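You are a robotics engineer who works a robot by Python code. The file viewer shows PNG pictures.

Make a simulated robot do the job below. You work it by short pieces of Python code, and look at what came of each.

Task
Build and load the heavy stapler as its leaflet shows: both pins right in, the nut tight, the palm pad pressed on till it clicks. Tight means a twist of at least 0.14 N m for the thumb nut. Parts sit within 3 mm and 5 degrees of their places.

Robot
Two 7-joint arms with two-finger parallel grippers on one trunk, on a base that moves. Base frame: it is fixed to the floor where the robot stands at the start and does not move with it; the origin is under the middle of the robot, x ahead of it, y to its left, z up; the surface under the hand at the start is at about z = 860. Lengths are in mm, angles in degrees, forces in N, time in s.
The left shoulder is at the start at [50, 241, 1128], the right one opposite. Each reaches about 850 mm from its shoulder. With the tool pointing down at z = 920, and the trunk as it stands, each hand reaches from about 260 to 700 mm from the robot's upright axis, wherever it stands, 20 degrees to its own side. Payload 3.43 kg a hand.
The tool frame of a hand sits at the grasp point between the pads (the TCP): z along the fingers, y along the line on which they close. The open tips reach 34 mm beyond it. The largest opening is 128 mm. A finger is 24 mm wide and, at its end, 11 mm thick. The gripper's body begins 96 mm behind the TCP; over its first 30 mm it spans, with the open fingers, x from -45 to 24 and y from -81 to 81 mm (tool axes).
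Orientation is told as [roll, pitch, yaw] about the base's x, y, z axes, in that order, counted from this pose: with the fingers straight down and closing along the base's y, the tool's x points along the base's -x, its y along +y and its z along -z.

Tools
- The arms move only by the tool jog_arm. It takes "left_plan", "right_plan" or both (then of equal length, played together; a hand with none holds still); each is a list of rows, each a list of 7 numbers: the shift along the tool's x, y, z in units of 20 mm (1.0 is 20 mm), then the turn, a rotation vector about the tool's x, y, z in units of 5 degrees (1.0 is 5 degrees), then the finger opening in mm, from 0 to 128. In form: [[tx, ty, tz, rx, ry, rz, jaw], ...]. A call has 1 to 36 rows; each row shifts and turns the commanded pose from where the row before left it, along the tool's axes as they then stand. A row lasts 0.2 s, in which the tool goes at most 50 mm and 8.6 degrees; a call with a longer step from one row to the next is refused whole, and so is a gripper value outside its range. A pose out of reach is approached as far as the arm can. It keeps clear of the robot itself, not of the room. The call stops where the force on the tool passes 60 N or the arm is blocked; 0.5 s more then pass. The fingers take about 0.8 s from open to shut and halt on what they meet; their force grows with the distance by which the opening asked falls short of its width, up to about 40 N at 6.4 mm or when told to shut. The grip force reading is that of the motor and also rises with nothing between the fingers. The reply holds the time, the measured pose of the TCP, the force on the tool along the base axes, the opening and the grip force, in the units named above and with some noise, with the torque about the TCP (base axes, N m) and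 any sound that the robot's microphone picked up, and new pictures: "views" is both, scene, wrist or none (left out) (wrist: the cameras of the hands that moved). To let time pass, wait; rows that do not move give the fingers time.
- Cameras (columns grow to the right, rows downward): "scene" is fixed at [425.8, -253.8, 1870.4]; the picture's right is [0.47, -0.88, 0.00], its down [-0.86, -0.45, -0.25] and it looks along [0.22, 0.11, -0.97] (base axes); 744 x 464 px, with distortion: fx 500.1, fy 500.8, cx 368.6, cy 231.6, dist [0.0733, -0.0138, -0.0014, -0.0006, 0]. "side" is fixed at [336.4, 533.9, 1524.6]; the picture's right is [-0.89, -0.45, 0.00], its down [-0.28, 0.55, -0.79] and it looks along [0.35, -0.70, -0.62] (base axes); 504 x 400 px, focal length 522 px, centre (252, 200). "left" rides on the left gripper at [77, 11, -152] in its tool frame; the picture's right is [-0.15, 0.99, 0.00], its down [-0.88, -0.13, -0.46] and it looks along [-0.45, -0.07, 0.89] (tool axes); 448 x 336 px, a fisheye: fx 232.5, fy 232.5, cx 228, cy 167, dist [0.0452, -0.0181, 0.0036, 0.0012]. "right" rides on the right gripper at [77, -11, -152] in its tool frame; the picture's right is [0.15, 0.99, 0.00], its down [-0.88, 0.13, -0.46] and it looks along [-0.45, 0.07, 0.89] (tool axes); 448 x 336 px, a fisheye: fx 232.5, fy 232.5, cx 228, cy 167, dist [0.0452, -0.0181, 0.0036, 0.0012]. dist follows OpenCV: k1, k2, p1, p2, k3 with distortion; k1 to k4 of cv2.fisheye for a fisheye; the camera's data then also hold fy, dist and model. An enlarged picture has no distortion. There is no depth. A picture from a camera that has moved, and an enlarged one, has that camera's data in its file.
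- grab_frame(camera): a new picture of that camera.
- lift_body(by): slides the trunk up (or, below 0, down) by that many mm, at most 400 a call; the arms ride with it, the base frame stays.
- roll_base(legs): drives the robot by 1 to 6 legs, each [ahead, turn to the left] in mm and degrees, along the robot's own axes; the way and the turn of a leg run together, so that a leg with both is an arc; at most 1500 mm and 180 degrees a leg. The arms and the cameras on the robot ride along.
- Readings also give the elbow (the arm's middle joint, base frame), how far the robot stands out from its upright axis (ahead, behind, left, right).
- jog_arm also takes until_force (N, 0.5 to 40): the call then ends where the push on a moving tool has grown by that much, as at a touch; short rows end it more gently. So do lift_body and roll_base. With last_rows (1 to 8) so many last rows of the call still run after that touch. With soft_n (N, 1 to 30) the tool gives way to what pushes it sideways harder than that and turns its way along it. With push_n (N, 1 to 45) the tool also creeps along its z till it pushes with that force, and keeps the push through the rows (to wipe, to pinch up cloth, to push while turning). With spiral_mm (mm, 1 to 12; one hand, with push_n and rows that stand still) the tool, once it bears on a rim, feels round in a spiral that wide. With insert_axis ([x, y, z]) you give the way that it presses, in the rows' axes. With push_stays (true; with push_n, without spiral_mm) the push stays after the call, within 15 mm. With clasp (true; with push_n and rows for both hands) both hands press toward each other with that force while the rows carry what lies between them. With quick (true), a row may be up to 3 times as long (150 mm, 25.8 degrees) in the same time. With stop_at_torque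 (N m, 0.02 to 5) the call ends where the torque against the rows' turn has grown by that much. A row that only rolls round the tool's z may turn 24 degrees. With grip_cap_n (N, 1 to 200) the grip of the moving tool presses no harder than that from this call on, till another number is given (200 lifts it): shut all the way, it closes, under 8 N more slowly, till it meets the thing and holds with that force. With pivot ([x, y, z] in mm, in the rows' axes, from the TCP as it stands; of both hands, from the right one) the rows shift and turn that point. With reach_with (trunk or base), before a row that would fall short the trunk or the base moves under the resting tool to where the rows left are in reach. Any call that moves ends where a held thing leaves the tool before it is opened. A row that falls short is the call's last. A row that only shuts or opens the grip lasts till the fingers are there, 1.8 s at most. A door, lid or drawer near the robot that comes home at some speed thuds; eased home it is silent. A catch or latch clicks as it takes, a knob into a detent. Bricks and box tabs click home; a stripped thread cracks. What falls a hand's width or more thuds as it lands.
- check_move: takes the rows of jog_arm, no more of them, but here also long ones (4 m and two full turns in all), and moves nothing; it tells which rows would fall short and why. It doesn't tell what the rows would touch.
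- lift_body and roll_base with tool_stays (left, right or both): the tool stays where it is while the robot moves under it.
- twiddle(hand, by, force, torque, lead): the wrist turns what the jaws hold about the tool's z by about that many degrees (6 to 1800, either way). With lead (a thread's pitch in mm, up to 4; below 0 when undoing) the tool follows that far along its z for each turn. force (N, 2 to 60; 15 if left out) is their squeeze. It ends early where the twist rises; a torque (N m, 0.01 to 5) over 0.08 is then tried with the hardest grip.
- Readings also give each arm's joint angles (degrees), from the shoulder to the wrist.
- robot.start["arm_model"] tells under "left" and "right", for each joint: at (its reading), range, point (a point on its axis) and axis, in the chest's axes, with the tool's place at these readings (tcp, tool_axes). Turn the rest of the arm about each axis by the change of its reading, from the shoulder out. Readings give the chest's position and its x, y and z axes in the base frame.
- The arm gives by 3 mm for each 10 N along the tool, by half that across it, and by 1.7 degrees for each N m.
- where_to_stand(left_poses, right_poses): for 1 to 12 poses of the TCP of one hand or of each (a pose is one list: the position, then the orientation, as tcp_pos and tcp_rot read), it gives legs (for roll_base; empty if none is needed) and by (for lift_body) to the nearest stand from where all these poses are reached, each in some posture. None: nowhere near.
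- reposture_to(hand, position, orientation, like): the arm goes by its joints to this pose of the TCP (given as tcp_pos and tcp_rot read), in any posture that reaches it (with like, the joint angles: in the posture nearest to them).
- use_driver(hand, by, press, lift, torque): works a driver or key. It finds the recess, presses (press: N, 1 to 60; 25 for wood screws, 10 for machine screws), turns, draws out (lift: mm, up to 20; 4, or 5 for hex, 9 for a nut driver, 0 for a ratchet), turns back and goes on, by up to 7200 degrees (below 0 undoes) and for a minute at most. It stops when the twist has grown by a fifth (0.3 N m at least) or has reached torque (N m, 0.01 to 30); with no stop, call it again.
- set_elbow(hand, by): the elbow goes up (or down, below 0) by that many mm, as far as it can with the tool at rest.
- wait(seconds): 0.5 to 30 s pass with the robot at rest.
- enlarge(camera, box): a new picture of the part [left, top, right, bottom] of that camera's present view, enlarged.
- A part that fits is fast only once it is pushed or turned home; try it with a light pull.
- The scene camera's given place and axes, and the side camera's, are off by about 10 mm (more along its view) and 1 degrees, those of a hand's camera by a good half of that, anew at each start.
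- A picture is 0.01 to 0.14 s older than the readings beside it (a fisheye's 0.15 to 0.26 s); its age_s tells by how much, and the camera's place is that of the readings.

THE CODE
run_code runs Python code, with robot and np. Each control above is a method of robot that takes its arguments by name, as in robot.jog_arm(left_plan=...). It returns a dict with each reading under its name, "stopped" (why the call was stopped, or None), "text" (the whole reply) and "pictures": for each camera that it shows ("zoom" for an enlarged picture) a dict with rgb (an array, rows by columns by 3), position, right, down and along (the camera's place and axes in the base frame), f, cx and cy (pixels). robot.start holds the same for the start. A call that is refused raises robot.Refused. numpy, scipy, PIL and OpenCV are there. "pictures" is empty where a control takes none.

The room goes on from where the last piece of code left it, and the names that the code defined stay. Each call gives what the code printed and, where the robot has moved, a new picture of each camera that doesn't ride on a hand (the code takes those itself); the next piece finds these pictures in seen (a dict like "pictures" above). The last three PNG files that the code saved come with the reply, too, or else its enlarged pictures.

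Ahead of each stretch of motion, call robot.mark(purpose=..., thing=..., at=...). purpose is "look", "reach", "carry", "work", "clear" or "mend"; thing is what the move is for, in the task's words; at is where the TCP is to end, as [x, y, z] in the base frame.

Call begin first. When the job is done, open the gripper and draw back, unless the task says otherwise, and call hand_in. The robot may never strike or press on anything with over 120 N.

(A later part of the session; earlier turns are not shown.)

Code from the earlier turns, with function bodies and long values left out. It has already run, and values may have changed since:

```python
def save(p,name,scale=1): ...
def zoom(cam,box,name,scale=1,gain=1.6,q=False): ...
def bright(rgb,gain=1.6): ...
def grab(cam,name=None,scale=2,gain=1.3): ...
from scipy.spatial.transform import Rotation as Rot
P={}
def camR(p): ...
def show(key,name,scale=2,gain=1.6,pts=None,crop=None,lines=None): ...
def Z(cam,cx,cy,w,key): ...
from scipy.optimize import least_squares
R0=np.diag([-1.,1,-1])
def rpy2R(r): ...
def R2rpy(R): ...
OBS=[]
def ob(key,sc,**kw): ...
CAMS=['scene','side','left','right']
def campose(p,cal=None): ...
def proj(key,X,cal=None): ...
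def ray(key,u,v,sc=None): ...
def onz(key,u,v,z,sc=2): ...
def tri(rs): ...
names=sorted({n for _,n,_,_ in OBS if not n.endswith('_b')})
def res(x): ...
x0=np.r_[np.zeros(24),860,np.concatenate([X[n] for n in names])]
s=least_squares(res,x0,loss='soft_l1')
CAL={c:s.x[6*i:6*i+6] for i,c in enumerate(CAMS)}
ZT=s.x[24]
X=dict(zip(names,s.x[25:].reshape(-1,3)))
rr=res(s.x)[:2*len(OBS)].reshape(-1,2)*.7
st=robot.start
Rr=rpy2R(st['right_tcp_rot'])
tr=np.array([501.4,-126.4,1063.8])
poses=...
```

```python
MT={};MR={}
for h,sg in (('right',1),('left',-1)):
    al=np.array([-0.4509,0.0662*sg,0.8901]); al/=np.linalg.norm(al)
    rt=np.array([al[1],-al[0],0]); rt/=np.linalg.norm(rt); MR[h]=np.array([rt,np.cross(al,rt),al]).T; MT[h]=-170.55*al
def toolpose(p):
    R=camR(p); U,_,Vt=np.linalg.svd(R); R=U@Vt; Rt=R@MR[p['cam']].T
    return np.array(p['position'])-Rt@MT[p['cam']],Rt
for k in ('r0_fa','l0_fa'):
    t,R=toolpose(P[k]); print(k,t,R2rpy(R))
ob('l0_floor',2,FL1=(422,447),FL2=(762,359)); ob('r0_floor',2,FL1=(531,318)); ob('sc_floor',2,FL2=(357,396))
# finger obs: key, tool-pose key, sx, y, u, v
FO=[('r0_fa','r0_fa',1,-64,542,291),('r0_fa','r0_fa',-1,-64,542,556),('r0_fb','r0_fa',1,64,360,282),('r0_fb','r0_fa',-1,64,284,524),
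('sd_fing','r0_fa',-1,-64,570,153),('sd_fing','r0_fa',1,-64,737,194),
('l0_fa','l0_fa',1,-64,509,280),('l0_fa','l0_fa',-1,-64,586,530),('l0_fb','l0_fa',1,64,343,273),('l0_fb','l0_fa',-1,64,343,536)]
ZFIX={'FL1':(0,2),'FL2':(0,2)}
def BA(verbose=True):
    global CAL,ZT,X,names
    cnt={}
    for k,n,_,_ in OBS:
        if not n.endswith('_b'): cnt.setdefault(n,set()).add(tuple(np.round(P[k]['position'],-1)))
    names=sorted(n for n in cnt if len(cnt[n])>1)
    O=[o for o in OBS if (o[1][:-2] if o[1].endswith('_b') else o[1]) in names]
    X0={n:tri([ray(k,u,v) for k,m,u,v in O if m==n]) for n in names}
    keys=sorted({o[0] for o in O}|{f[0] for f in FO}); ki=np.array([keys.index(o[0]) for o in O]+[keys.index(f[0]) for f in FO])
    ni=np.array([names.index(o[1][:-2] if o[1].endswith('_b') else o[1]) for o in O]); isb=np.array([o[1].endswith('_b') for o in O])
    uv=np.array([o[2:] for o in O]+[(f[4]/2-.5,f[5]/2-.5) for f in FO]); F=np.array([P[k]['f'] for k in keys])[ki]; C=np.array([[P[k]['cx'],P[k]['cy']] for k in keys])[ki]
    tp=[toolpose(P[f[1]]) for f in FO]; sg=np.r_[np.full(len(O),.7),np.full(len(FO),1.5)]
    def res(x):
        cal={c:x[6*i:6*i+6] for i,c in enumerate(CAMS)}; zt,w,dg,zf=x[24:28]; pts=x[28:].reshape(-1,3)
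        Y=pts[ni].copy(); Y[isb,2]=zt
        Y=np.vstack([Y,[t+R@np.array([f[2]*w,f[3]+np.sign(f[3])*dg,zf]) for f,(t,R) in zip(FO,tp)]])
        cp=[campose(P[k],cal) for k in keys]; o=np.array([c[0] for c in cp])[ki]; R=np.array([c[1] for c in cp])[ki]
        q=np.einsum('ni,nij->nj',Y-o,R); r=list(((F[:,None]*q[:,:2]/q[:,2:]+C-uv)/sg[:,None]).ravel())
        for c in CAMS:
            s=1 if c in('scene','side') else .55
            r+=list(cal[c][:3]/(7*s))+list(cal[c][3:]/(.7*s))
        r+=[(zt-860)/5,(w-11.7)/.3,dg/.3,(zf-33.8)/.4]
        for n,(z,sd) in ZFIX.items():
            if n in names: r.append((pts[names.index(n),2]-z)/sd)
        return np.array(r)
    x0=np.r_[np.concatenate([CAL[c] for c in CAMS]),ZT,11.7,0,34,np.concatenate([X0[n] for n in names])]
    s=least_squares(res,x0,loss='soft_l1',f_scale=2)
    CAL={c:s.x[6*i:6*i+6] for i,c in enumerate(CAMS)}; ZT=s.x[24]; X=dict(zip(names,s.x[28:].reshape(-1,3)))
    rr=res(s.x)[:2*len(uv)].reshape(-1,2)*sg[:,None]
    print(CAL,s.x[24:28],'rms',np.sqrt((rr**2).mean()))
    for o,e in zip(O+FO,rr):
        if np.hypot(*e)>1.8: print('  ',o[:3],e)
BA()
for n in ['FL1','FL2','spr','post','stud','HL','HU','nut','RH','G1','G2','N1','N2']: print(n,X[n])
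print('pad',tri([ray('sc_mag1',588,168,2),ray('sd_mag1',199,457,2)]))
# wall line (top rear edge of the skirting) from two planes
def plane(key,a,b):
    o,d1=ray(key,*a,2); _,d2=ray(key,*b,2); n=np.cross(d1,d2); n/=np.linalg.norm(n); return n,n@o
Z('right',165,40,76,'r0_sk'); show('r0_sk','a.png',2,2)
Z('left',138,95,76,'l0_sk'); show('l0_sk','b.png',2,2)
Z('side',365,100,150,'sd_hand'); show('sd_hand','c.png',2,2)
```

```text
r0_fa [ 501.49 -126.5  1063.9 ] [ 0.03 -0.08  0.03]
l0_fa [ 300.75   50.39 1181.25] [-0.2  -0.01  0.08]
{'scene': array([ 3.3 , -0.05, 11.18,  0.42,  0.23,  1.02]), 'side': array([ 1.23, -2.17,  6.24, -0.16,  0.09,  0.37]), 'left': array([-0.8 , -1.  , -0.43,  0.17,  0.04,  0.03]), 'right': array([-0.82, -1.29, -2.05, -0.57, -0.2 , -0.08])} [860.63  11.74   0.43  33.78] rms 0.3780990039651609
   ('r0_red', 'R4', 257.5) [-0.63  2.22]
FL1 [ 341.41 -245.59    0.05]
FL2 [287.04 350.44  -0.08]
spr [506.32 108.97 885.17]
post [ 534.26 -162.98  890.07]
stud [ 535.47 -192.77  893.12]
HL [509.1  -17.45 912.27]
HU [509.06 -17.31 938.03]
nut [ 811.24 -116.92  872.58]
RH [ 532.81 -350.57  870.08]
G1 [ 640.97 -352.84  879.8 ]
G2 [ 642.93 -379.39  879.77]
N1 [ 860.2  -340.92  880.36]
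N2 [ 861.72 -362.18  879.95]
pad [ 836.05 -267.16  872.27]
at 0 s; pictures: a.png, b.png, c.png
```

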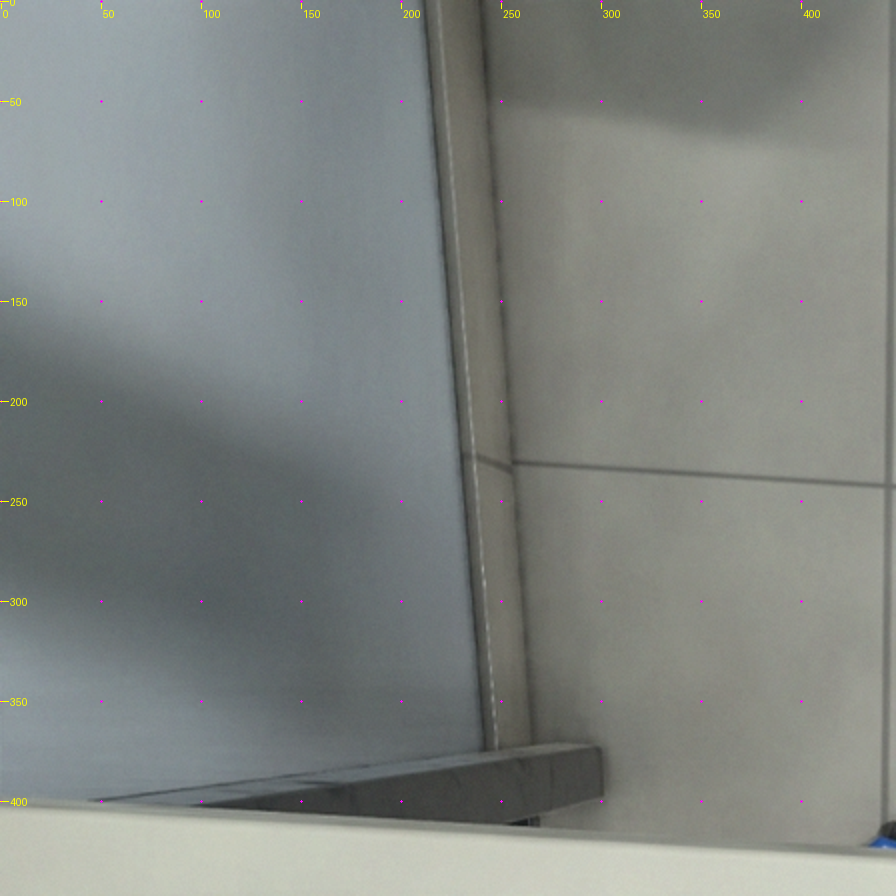

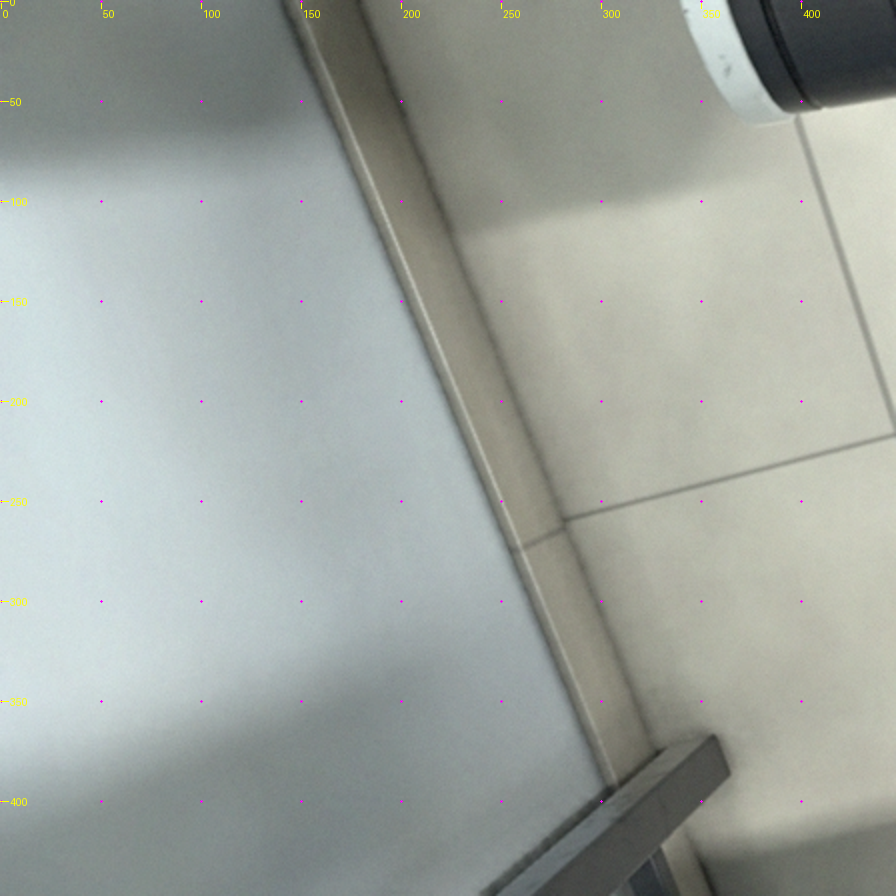

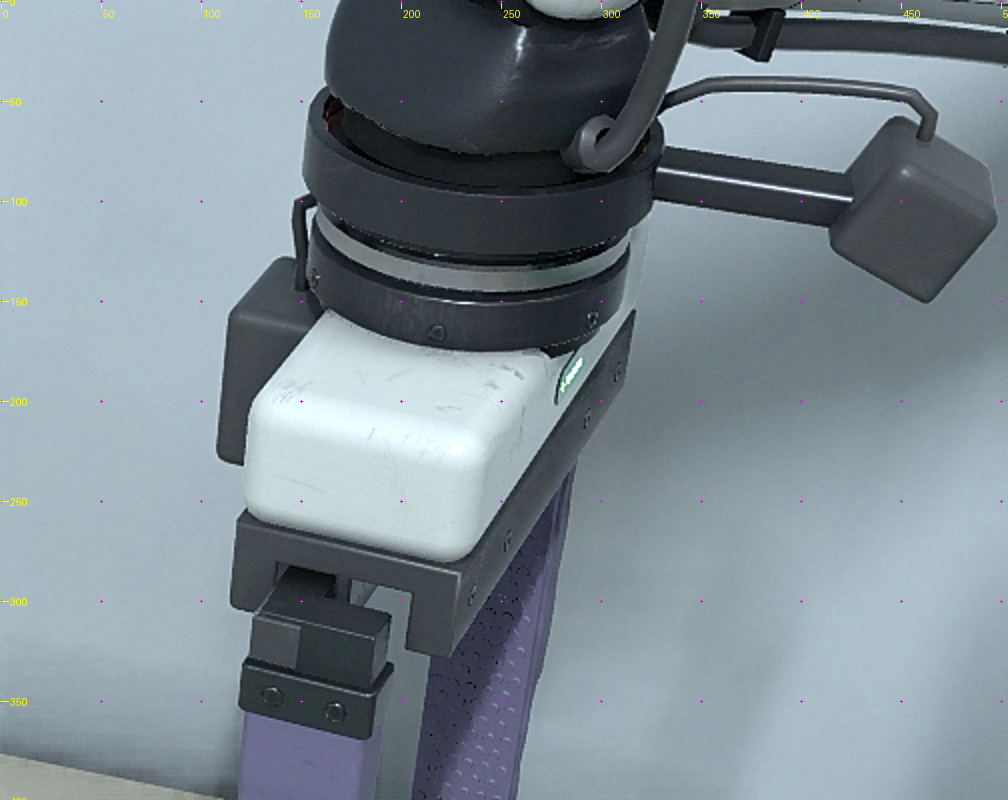

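```python
w=tri([ray('r0_sk',459,455,2),ray('l0_sk',509,550,2)]); print('wall pt',w,'floor',tri([ray('r0_sk',513,468,2),ray('l0_sk',566,524,2)]))
for k,u,v in [('r0_sk',425,2),('r0_sk',484,748),('l0_sk',280,2),('l0_sk',607,790)]: print(onz(k,u,v,w[2]))
print('table edge',onz('sc_floor',1411,638,ZT),onz('sc_mag1',1480,125,ZT))
t,R=toolpose(P['r0_fa'])
for u,v in [(447,657),(231,606),(461,572),(635,310)]:
    o,d=ray('sd_hand',u,v,2); o=(o-t)@R; d=d@R; print('rail',o+d*(-96-o[2])/d[2],o+d*(-120-o[2])/d[2])
Z('right',395,265,100,'r0_rail'); show('r0_rail','a.png',2,2)
Z('right',55,235,100,'r0_rail2'); show('r0_rail2','b.png',2,2)
t,R=toolpose(P['l0_fa'])
for u,v in [(497,269),(541,190),(275,632)]:
    o,d=ray('sc_lf',u,v,2); o=(o-t)@R; d=d@R; print('rail L',o+d*(-96-o[2])/d[2],o+d*(-120-o[2])/d[2])
```

```text
wall pt [ 365.91 -467.29   84.64] floor [ 364.18 -457.04   15.92]
[ 181.78 -481.63   84.64]
[ 506.99 -452.86   84.64]
[  83.12 -495.12   84.64]
[ 509.92 -456.02   84.64]
table edge [ 483.65 -446.34  860.63] [ 919.22 -405.06  860.63]
rail [ 22.27  63.26 -96.  ] [  31.55  102.4  -120.  ]
rail [-22.56  63.5  -96.  ] [ -10.31  102.63 -120.  ]
rail [ 14.85  30.17 -96.  ] [  24.62   71.51 -120.  ]
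rail [  15.06 -102.67  -96.  ] [  24.81  -52.53 -120.  ]
rail L [-15.35 -66.16 -96.  ] [ -20.04  -76.16 -120.  ]
rail L [-23.3  -65.86 -96.  ] [ -27.66  -75.87 -120.  ]
rail L [ 21.33 -65.88 -96.  ] [  15.13  -75.89 -120.  ]
at 0 s; pictures: a.png, b.png
```

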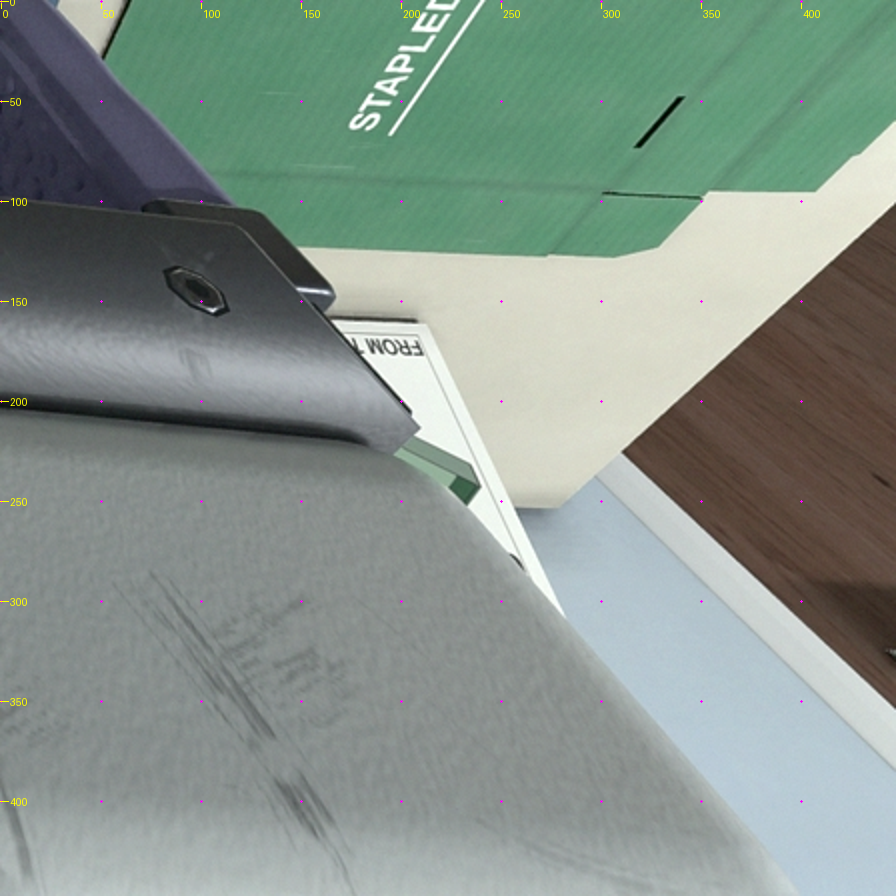

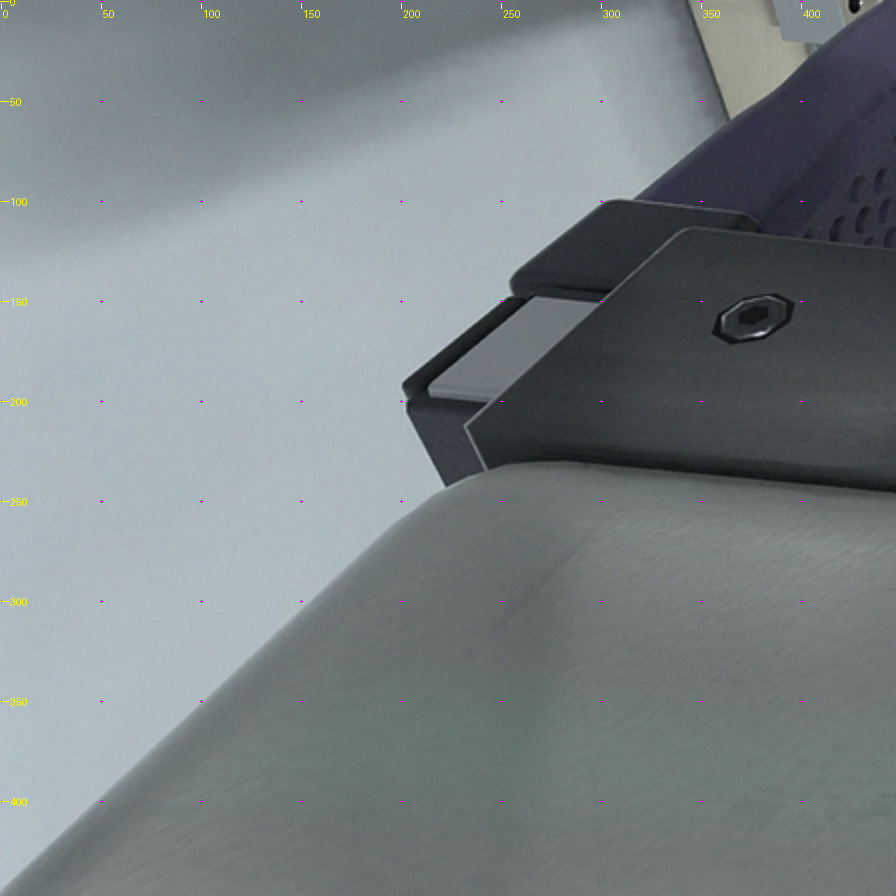

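```python
def pose(p,R): return list(map(float,p))+list(map(float,R2rpy(R)))
def Ryaw(y,pitch=0,roll=0): return rpy2R([roll,pitch,y])
S0=np.array([185,161,0])
tests={'spr':([506,109,903],Ryaw(-60)),'post':([534,-163,920],Ryaw(-88)),'anv':([631,33,899],Ryaw(12.6)),'anv2':([631,33,899],Ryaw(-77)),'pock':([537,-244,915],Ryaw(-88)),'red':([533,-350,899],Ryaw(-93)),
'nut':([811,-117,897],Ryaw(-60)),'nuthi':([811,-117,960],Ryaw(-60)),'mag':([715,-361,897],Ryaw(3.3)),'mag2':([533,-110,1000],Ryaw(-88)),'pin':([440,-20,940],Ryaw(2.3)),'pinhi':([440,-20,1000],Ryaw(2.3)),'pinpick':([735,-45,898],Ryaw(-126,-20)),
'stap':([746,15,905],Ryaw(-118)),'push':([728,-298,905],Ryaw(-82)),'lever':([670,135,900],Ryaw(4.6-180)),'pad':([836,-267,897],Ryaw(0))}
for k,(p,R) in tests.items():
    r=robot.where_to_stand(right_poses=[pose(np.array(p)-S0,R)]); print(k,r['legs'],r['by'])
print(Ryaw(-126,-20))
```

```text
spr [] 100.0
post [] 0.0
anv [] 0.0
anv2 [] 0.0
pock [] 0.0
red [] 0.0
nut [[150.0, 0.0]] 0.0
nuthi [[150.0, 0.0]] 0.0
mag [[0.0, -45.0], [106.1, 0.0], [0.0, 45.0]] 0.0
mag2 [] 0.0
pin [] -100.0
pinhi [] 0.0
pinpick [[75.0, 0.0]] 0.0
stap [[75.0, 0.0]] 0.0
push [[75.0, 0.0]] 0.0
lever [] 0.0
pad [[150.0, 0.0]] 0.0
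[[ 0.55  0.81 -0.2 ]
 [ 0.76 -0.59 -0.28]
 [-0.34  0.   -0.94]]
at 0 s; pictures: scene, side
```

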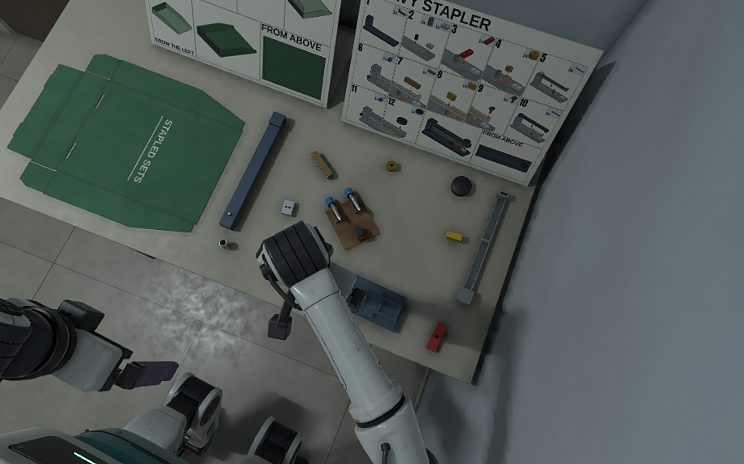

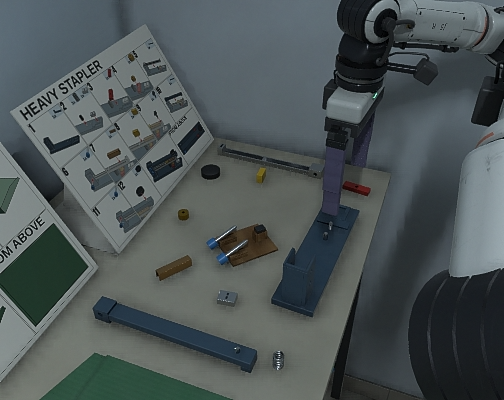

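```python
def steprow(p0,Ra,p1,Rb,jaw):
    return list(map(float,Ra.T@(np.asarray(p1,float)-p0)/20))+list(map(float,np.degrees(Rot.from_matrix(Ra.T@Rb).as_rotvec())/5))+[float(jaw)]
t0,Rt0=toolpose(P['r0_fa'])
for k,(p,R) in tests.items():
    r=robot.check_move(right_plan=[steprow(t0,Rt0,np.array(p)-S0,R,60)]); print(k,'|',r['text'].replace('\n',' ; '))
```

```text
spr | right hand would fall short: row 1 (row 1: the arm would meet the other arm; short by 17.0 mm and 4.0 degrees; the last pose is in reach with the trunk moved by 50.0 mm; with reach_with the robot looks for a place from which the rows are in reach)
post | every row is in reach
anv | every row is in reach
anv2 | every row is in reach
pock | every row is in reach
red | every row is in reach
nut | every row is in reach
nuthi | every row is in reach
mag | right hand would fall short: row 1 (row 1: joint 7 at its end (1 is at the shoulder); short by 63.0 mm and 0.0 degrees; another posture of the arm reaches the last pose; with reach_with the robot looks for a place from which the rows are in reach)
mag2 | every row is in reach
pin | right hand would fall short: row 1 (row 1: joint 4 at its end (1 is at the shoulder); short by 8.0 mm and 0.0 degrees; the last pose is in reach with the trunk moved by -50.0 mm; with reach_with the robot looks for a place from which the rows are in reach)
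pinhi | every row is in reach
pinpick | every row is in reach
stap | every row is in reach
push | every row is in reach
lever | every row is in reach
pad | right hand would fall short: row 1 (row 1: joint 7 at its end (1 is at the shoulder); short by 70.0 mm and 0.0 degrees; no clear posture reaches the last pose from here; it does with the base 100.0 mm ahead and 0.0 to the left; it does with the tool turned by [0.0, -30.0, 0.0] degrees about the base axes; with reach_with the robot looks for a place from which the rows are in reach)
at 0 s; pictures: scene, side
```

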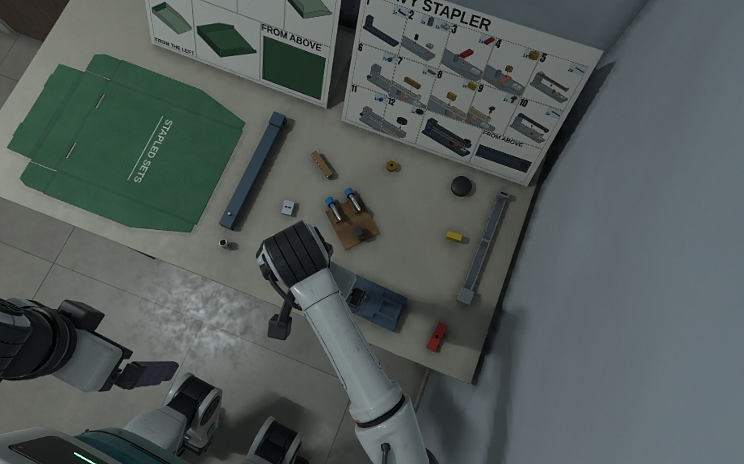

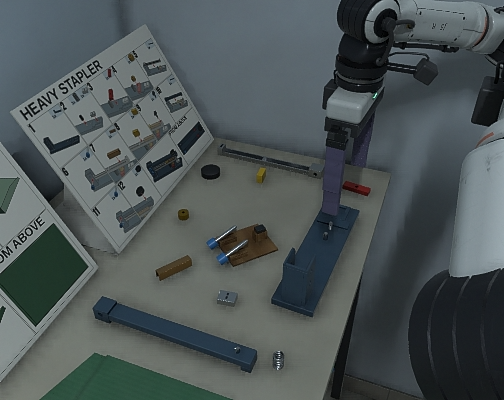

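```python
S0=np.array([170,160,0])
for k in ('nut','nuthi','pin','pinpick'):
    p,R=tests[k]; r=robot.check_move(right_plan=[steprow(t0,Rt0,np.array(p)-S0,R,60)]); print(k,'|',r['text'].replace('\n',' ; '))
robot.mark(purpose='reach',thing='spring',at=[506,109,905])
r=robot.roll_base(legs=[[0,43.3],[233,0],[0,-43.3]]); print(r['text'])
def tcp(h='right'):
    p=robot.grab_frame(camera=h)['pictures'][h]; p['cam']=h; return toolpose(p)
for i in range(3):
    t,R=tcp(); print(t,R2rpy(R))
```

```text
nut | every row is in reach
nuthi | every row is in reach
pin | every row is in reach
pinpick | every row is in reach
clock: 5.9
left_tcp_pos: [474.3, 205.9, 1180.9]
left_tcp_rot: [-0.1, -0.1, -0.8]
left_wrist_force: [-0.3, -0.2, 0.9]
left_torque: [-0.02, 0.01, -0.02]
left_opening: 127.8
left_finger_force: 0.2
left_joint angles: [125.1, 19.9, -73.1, 98.7, -50.5, 109.7, -88.8]
left_elbow: [465.6, 485.2, 1305.8]
right_tcp_pos: [670.4, 27.5, 1063.1]
right_tcp_rot: [0.1, -0.1, -1.0]
right_wrist_force: [0.5, 0.7, -0.1]
right_torque: [0.0, 0.0, -0.03]
right_opening: 128.1
right_finger_force: 0.1
right_joint angles: [108.6, 25.4, -86.7, 79.1, -75.2, 104.0, -123.9]
right_elbow: [486.4, -200.3, 1220.3]
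trunk travel left (down, up): [-299.0, 102.0]
robot x, y, heading: [171.5, 158.8, -0.9]
stands out: [548.0, 280.0, 391.0, 420.0]
chest position: [171.5, 161.1, 1126.8]
chest axes: [[0.9999, -0.0166, 0.0], [0.0166, 0.9999, -0.0002], [0.0, 0.0002, 1.0]]
[ 671.68   27.42 1063.3 ] [ 0.   -0.08 -0.88]
[ 671.68   27.42 1063.3 ] [ 0.   -0.08 -0.88]
[ 671.68   27.42 1063.3 ] [ 0.   -0.08 -0.88]
at 6 s; pictures: scene, side
```

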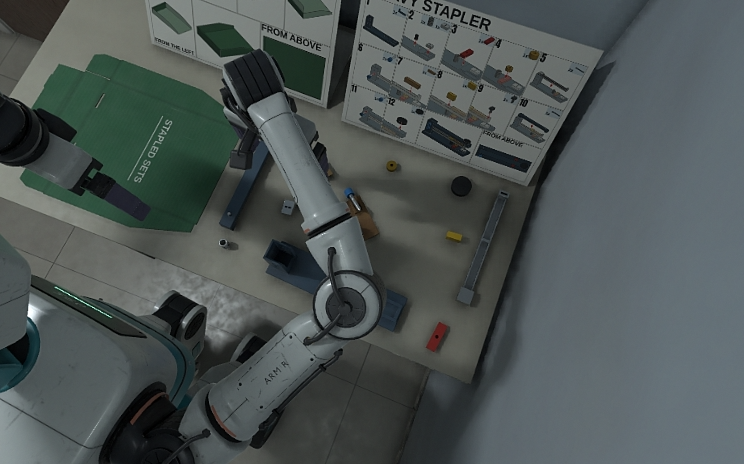

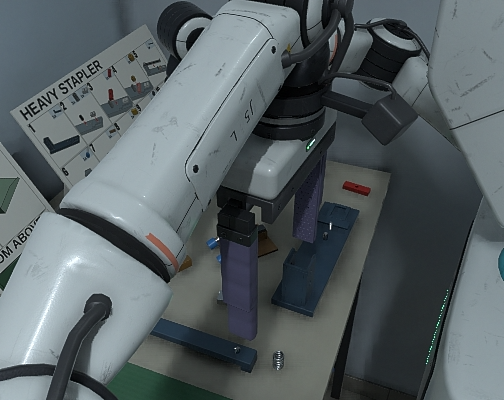

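```python
def pix(cam,Xw):
    p=robot.grab_frame(camera=cam)['pictures'][cam]; p['cam']=cam; o,R=campose(p); q=(np.asarray(Xw,float)-o)@R
    x,y=q[0]/q[2],q[1]/q[2]
    if p.get('model')=='fisheye':
        r=np.hypot(x,y); th=np.arctan(r); k=p['dist']; s=th*(1+k[0]*th**2+k[1]*th**4+k[2]*th**6+k[3]*th**8)/max(r,1e-9)
    elif 'dist' in p:
        r2=x*x+y*y; k=p['dist']; s=1+k[0]*r2+k[1]*r2*r2
    else: s=1
    return p['f']*x*s+p['cx'],p.get('fy',p['f'])*y*s+p['cy'],p['rgb'].shape
def look(cam,Xw,w,key,name=None,gain=1.6,marks=None,lines=None,scale=2):
    u,v,sh=pix(cam,Xw); h=w*{'scene':464/744,'side':400/504}.get(cam,1)
    u=float(np.clip(u,w/2,sh[1]-w/2)); v=float(np.clip(v,h/2,sh[0]-h/2))
    Z(cam,u,v,w,key)
    if name: view(key,name,gain,marks,lines,scale)
def view(key,name,gain=1.6,marks=None,lines=None,scale=2,crop=None):
    show(key,name,scale,gain,pts=None if marks is None else proj(key,np.array(marks)),lines=None if lines is None else [proj(key,np.array(L)) for L in lines],crop=crop)
allp=lambda:[X[n] for n in X]
look('right',[590,60,880],120,'r1_a','a.png',marks=allp())
look('right',[660,-80,880],100,'r1_b','b.png',marks=allp())
look('scene',[530,-60,900],124,'sc_tower','c.png',marks=allp())
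```

```text
at 6 s; pictures: a.png, b.png, c.png
```

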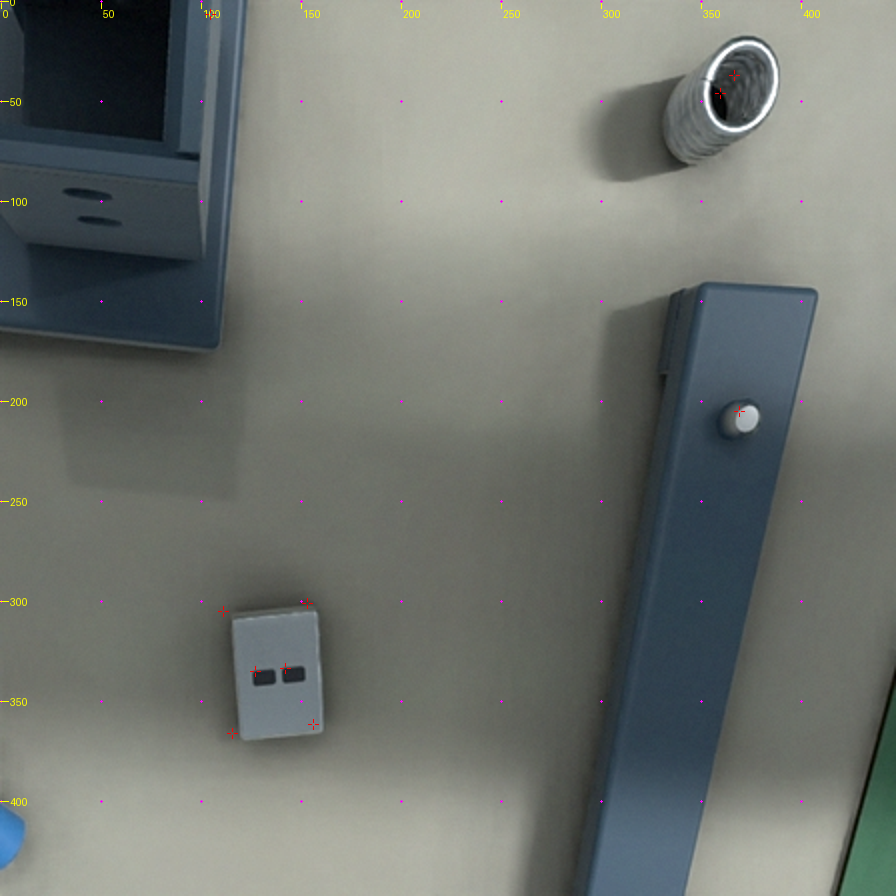

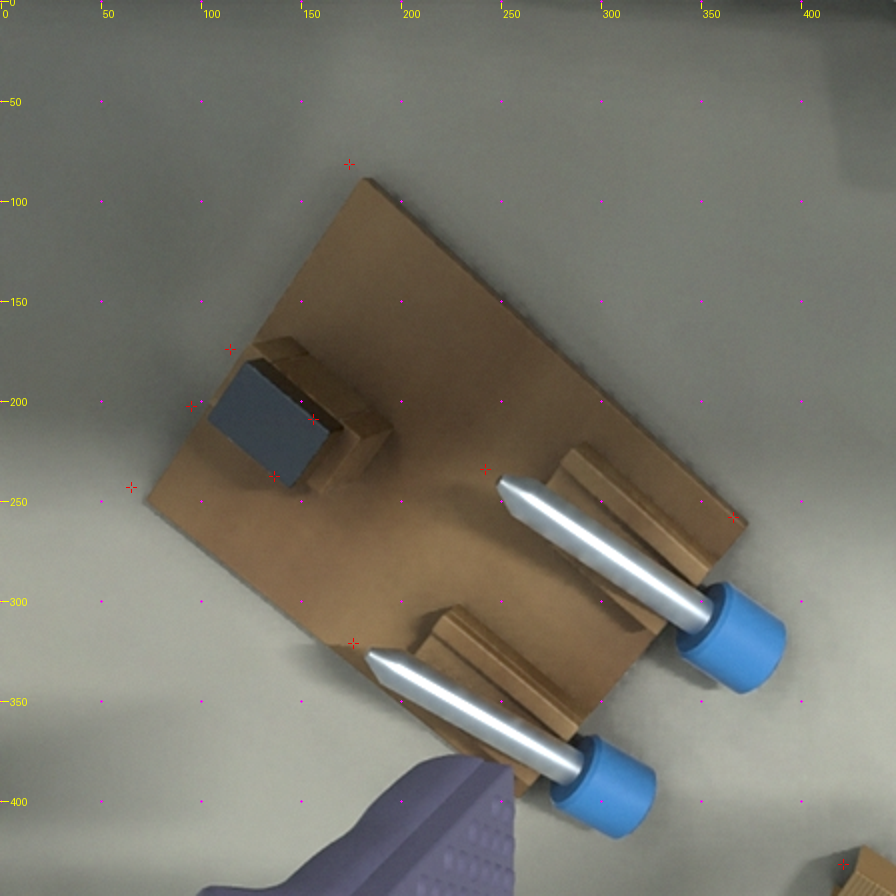

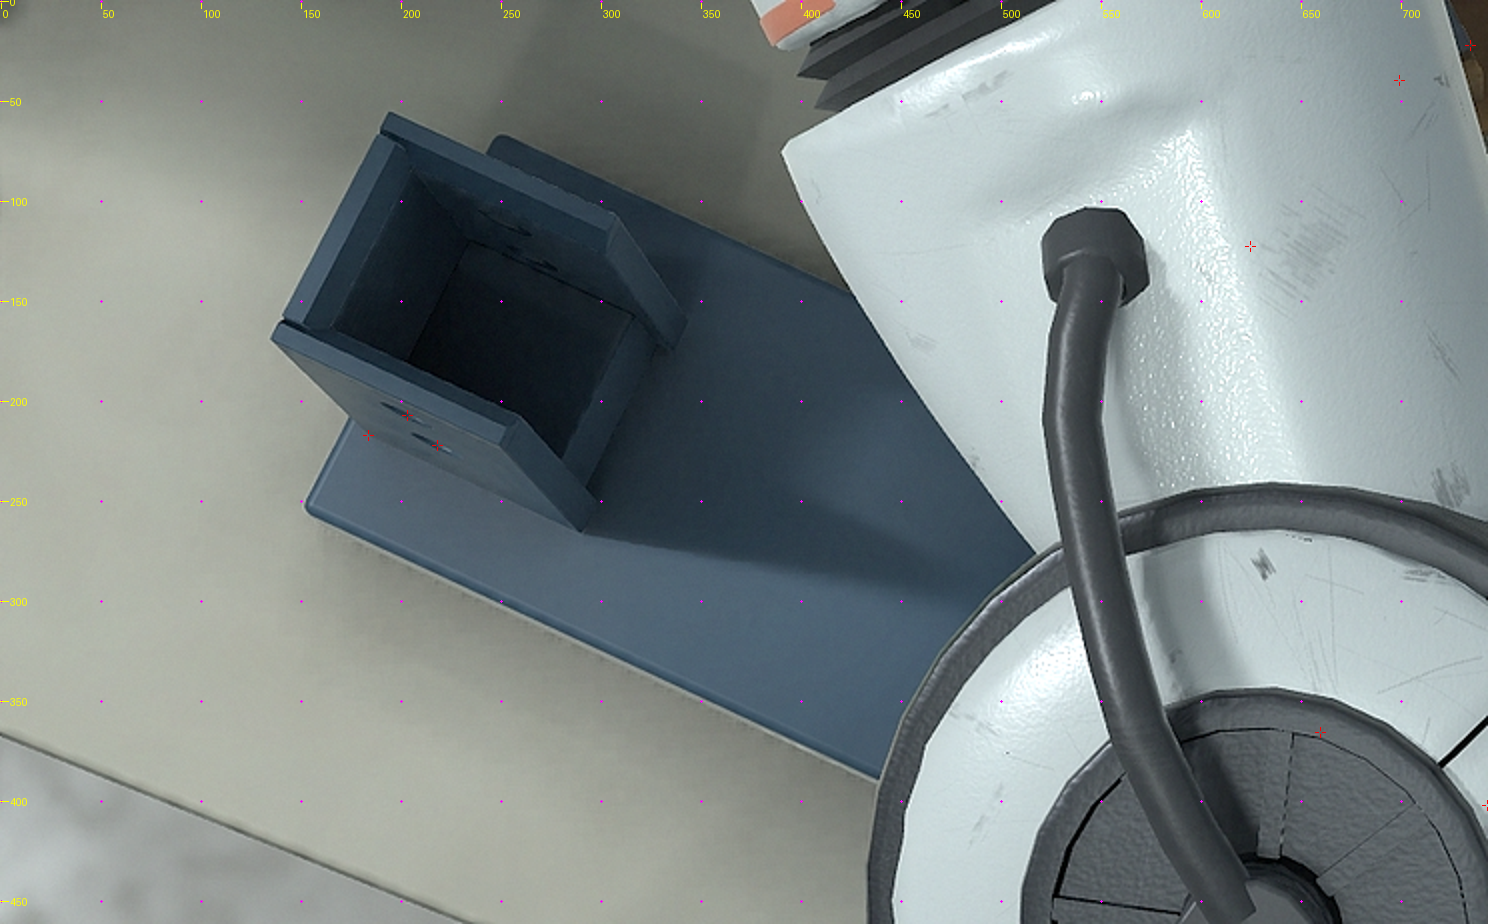

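```python
ob('r1_a',2,spr=(742,85),lstud=(747,418),M1=(293,674),M2=(264,677),A1=(323,733),A2=(241,740),A3=(233,616),A4=(318,610),HU2=(87,194),HL2=(99,221))
ob('r1_b',2,T1=(744,526),T2=(364,178),T3=(145,499),D2=(247,362),D1=(329,433),D4=(289,489),D3=(207,418),p1t=(499,482),p2t=(368,654))
ob('sc_tower',2,TB=(368,435),HU=(402,413),HL=(432,443),HU2=(511,223),HL2=(537,259))
ob('l0_tower',2,)
look('left',[540,70,890],110,'l1_a','a.png',marks=allp())
look('right',[530,-170,880],110,'r1_c','b.png',marks=allp())
```

```text
at 6 s; pictures: a.png, b.png
```

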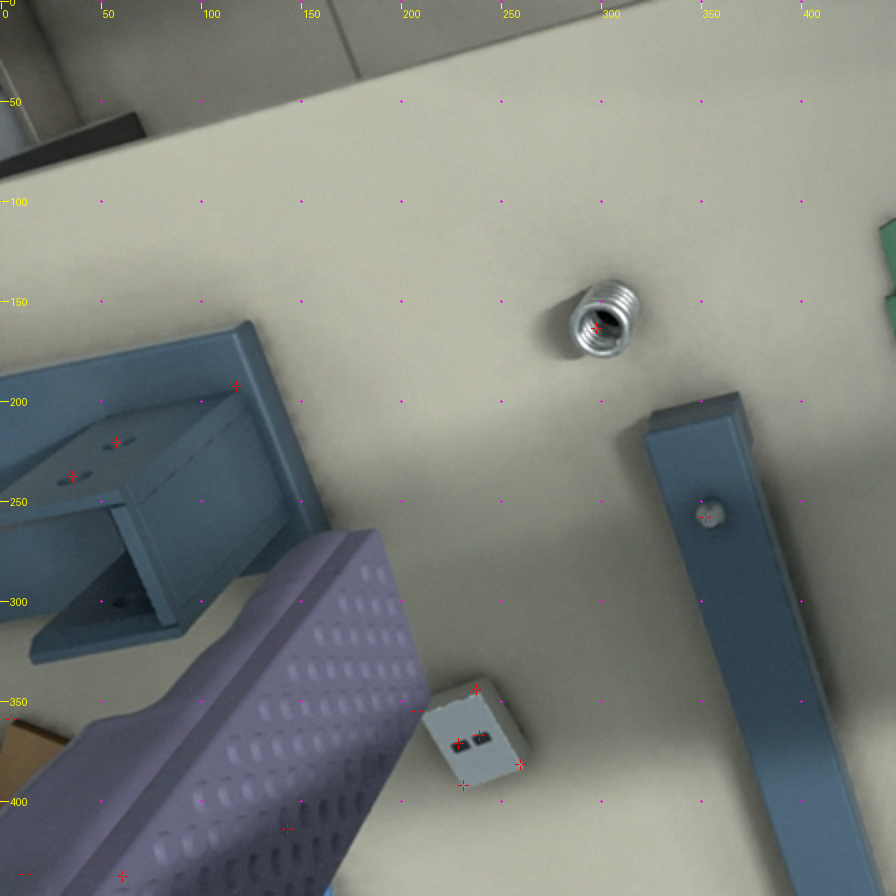

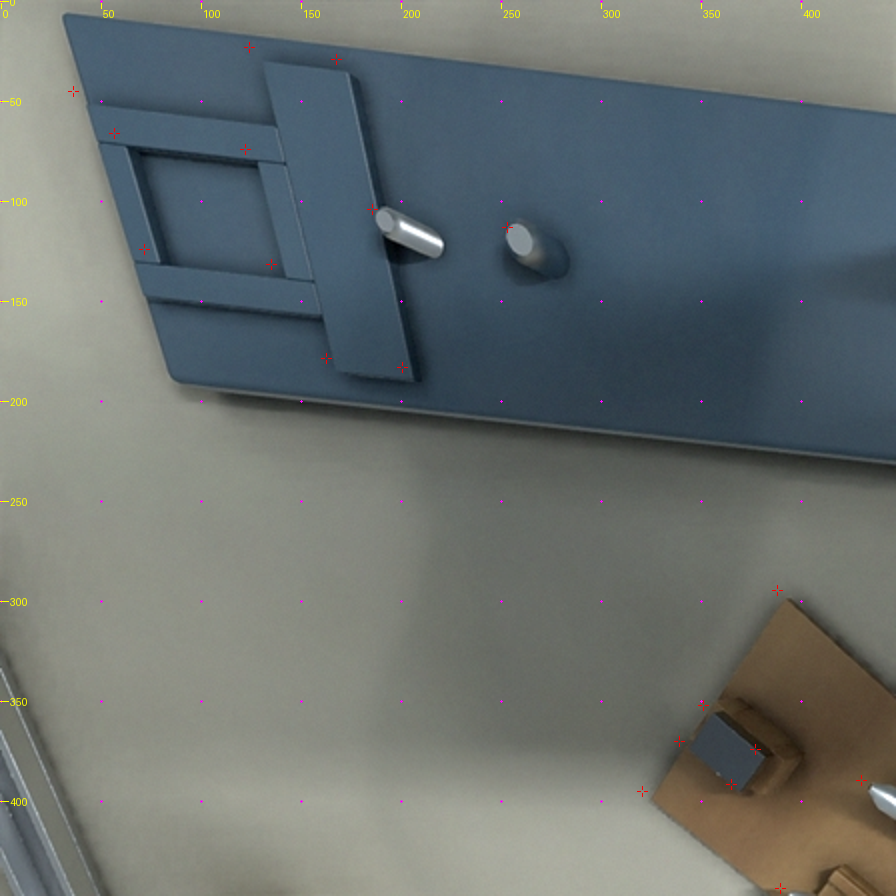

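```python
ob('l1_a',2,spr=(600,330),lstud=(708,518),M1=(482,738),M2=(460,746),A1=(523,767),A2=(466,788),A4=(479,692),HL=(119,444),HU=(75,478))
ob('r1_c',2,stud=(385,220),post=(519,240),L3=(264,61),L4=(350,72),L1=(414,379),L2=(338,370),F1=(89,105),K3=(128,146),K4=(259,162),K1=(285,277),K2=(158,263),T2=(788,599),T3=(652,799))
BA()
for n in ['FL1','FL2','spr','post','stud','HL','HU','HL2','HU2','nut','RH']: print(n,X[n])
```

```text
{'scene': array([ 9.22, -2.59,  1.94,  0.33, -0.05,  0.87]), 'side': array([ 0.91, -2.23, -2.91, -0.21,  0.01,  0.21]), 'left': array([-2.03, -0.06, -2.31,  0.42,  0.37,  0.09]), 'right': array([-1.07, -0.78, -4.53, -0.47, -0.15, -0.19])} [858.2   11.85   1.12  33.83] rms 0.746316491859527
   ('l0_tower', 'T1', 91.5) [-0.64  2.14]
   ('l0_tower', 'TB', 123.5) [-0.95 -1.53]
   ('r0_red', 'R4', 257.5) [-0.46  2.68]
   ('l0_floor', 'FL1', 210.5) [-1.66  0.7 ]
   ('r1_a', 'HU2', 43.0) [ 2.68 -1.64]
   ('r1_a', 'HL2', 49.0) [ 3.98 -2.  ]
   ('sc_tower', 'HU2', 255.0) [ 8.2  -0.71]
   ('sc_tower', 'HL2', 268.0) [ 7.24 -0.72]
   ('r0_fa', 'r0_fa', 1) [ 1.82 -0.21]
FL1 [ 338.51 -245.55   -0.52]
FL2 [280.65 354.81  -0.16]
spr [505.49 111.44 883.84]
post [ 534.66 -163.63  888.16]
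stud [ 535.83 -193.62  891.41]
HL [508.7  -15.98 911.22]
HU [508.7  -15.96 937.16]
HL2 [546.07 -14.38 897.04]
HU2 [546.32 -14.89 924.26]
nut [ 814.55 -116.16  870.11]
RH [ 533.77 -353.55  867.8 ]
at 6 s; pictures: none, as the robot has not moved
```

```python
OBS[:]=[o for o in OBS if not(o[0]=='sc_tower' and o[1] in('HU2','HL2')) and not (o[0]=='r0_red' and o[1]=='R4') and not (o[0]=='l0_tower' and o[1]=='T1')]
VE={}; DRIFT=np.zeros(3)
def vid(p): return (p['cam'],)+tuple(np.round(p['position'],1))
def campose(p,cal=None,ve=None,drift=None):
    c=(cal or CAL)[p['cam']]
    if '_R' not in p:
        U,_,Vt=np.linalg.svd(camR(p)); p['_R']=U@Vt
    R=p['_R']; o=np.array(p['position'])+R@c[:3]; Rc=R@Rot.from_rotvec(np.radians(c[3:])).as_matrix()
    if p['cam'] in('left','right'):
        e=(VE if ve is None else ve).get(vid(p))
        if e is not None:
            t=np.array(p['position'])+170.55*R[:,2]; Q=Rot.from_rotvec(np.radians(e[3:])).as_matrix(); o=t+Q@(o-t)+e[:3]; Rc=Q@Rc
        if p.get('old'):
            d=DRIFT if drift is None else drift; Q=Rot.from_rotvec([0,0,np.radians(d[2])]).as_matrix(); o=Q@o+np.r_[d[:2],0]; Rc=Q@Rc
    return o,Rc
for k in P:
    if k[:3] in('r0_','l0_'): P[k]['old']=True
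def BA(st=.3,sr=.05,sd=(3,3,.3),thr=1.8):
    global CAL,ZT,X,names,VE,DRIFT
    cnt={}
    for k,n,_,_ in OBS:
        if not n.endswith('_b'): cnt.setdefault(n,set()).add(tuple(np.round(P[k]['position'],-1)))
    names=sorted(n for n in cnt if len(cnt[n])>1)
    O=[o for o in OBS if (o[1][:-2] if o[1].endswith('_b') else o[1]) in names]
    X0={n:tri([ray(k,u,v) for k,m,u,v in O if m==n]) for n in names}
    keys=sorted({o[0] for o in O}|{f[0] for f in FO}); ki=np.array([keys.index(o[0]) for o in O]+[keys.index(f[0]) for f in FO])
    vs=sorted({vid(P[k]) for k in keys if P[k]['cam'] in('left','right')}); n0=31+6*len(vs)
    rep={}
    for k in keys: rep.setdefault(vid(P[k]),k)
    uvs=list(rep); kv=np.array([uvs.index(vid(P[k])) for k in keys])[ki]
    ni=np.array([names.index(o[1][:-2] if o[1].endswith('_b') else o[1]) for o in O]); isb=np.array([o[1].endswith('_b') for o in O])
    uv=np.array([o[2:] for o in O]+[(f[4]/2-.5,f[5]/2-.5) for f in FO]); F=np.array([P[k]['f'] for k in keys])[ki]; C=np.array([[P[k]['cx'],P[k]['cy']] for k in keys])[ki]
    tp=[toolpose(P[f[1]]) for f in FO]; fv=[vid(P[f[1]]) for f in FO]; sg=np.r_[np.full(len(O),.6),np.full(len(FO),1.)]
    cache={}
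    def res(x):
        cal={c:x[6*i:6*i+6] for i,c in enumerate(CAMS)}; zt,w,dg,zf=x[24:28]; dr=x[28:31]; E=x[31:n0].reshape(-1,6); ve=dict(zip(vs,E)); pts=x[n0:].reshape(-1,3)
        Y=pts[ni].copy(); Y[isb,2]=zt
        h=x[:n0].tobytes()
        if h not in cache:
            if len(cache)>300: cache.clear()
            FY=[t+ve[v][:3]+Rot.from_rotvec(np.radians(ve[v][3:])).as_matrix()@R@np.array([f[2]*w,f[3]+np.sign(f[3])*dg,zf]) for f,(t,R),v in zip(FO,tp,fv)]
            cp=[campose(P[rep[v]],cal,ve,dr) for v in uvs]; cache[h]=(FY,np.array([c[0] for c in cp])[kv],np.array([c[1] for c in cp])[kv])
        FY,o,R=cache[h]; Y=np.vstack([Y,FY])
        q=np.einsum('ni,nij->nj',Y-o,R); r=[((F[:,None]*q[:,:2]/q[:,2:]+C-uv)/sg[:,None]).ravel()]
        for c in CAMS:
            s=1 if c in('scene','side') else .55
            r+=[cal[c][:3]/(7*s),cal[c][3:]/(.7*s)]
        r+=[[(zt-860)/3,(w-11.7)/.3,dg/.3,(zf-33.8)/.4],dr/np.array(sd),(E/np.array([st]*3+[sr]*3)).ravel()]
        r+=[[(pts[names.index(n),2]-z)/s_ for n,(z,s_) in ZFIX.items() if n in names]]
        return np.concatenate(r)
    x0=np.r_[np.concatenate([CAL[c] for c in CAMS]),ZT,11.7,0,34,DRIFT,np.zeros(6*len(vs)),np.concatenate([X0[n] for n in names])]
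    s=least_squares(res,x0,loss='soft_l1',f_scale=2,x_scale='jac',max_nfev=40)
    CAL={c:s.x[6*i:6*i+6] for i,c in enumerate(CAMS)}; ZT=s.x[24]; X=dict(zip(names,s.x[n0:].reshape(-1,3))); DRIFT=s.x[28:31]; VE=dict(zip(vs,s.x[31:n0].reshape(-1,6)))
    rr=res(s.x)[:2*len(uv)].reshape(-1,2)*sg[:,None]
    print(CAL,s.x[24:28],'drift',DRIFT,'rms',np.sqrt((rr**2).mean()),'cost',s.cost)
    for v in vs: print('  ',rep[v],VE[v])
    for o,e in zip(O+FO,rr):
        if np.hypot(*e)>thr: print('  ',o[:3],e)
BA(sd=(.01,.01,.001)); BA()
for n in ['spr','post','stud','HL','HU','nut','RH']: print(n,X[n])
```

```text
{'scene': array([ 5.74, -0.55,  6.68,  0.45,  0.1 ,  0.9 ]), 'side': array([ 1.2 , -2.13,  1.22, -0.18,  0.01,  0.28]), 'left': array([-1.52, -0.4 , -1.75,  0.31,  0.23,  0.01]), 'right': array([-0.88, -1.  , -3.45, -0.51, -0.19, -0.12])} [859.66  11.81   0.88  33.79] drift [0. 0. 0.] rms 0.37413875482157294 cost 92.17946899679552
   l0_fa [-0.01  0.09  0.14 -0.02 -0.01  0.03]
   l1_a [-0.06  0.11 -0.04  0.02  0.02  0.01]
   r0_fa [ 0.32  0.36  0.    0.02 -0.02  0.05]
   r1_a [-0.24 -0.87 -0.07 -0.02  0.01 -0.06]
{'scene': array([4.84, 0.54, 9.78, 0.47, 0.14, 0.94]), 'side': array([ 1.71, -2.17,  4.37, -0.18,  0.04,  0.31]), 'left': array([-2.47, -0.9 , -0.92,  0.27,  0.15,  0.12]), 'right': array([-2.17, -2.03, -3.14, -0.51, -0.23, -0.02])} [860.33  11.76   0.6   33.78] drift [0.6  0.58 0.12] rms 0.37155097575354906 cost 86.1936343588739
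   l0_fa [ 0.02 -0.16  0.13 -0.05 -0.   -0.01]
   l1_a [ 0.13  0.22 -0.07  0.04  0.    0.04]
   r0_fa [ 0.01  0.22 -0.    0.01 -0.02  0.  ]
   r1_a [-0.16 -0.26 -0.03 -0.01  0.02 -0.01]
spr [505.92 109.57 885.04]
post [ 534.31 -162.9   889.82]
stud [ 535.4  -192.57  893.09]
HL [508.74 -16.7  912.54]
HU [508.7  -16.67 938.26]
nut [ 811.7  -116.33  872.25]
RH [ 533.09 -350.86  869.8 ]
at 6 s; pictures: none, as the robot has not moved
```

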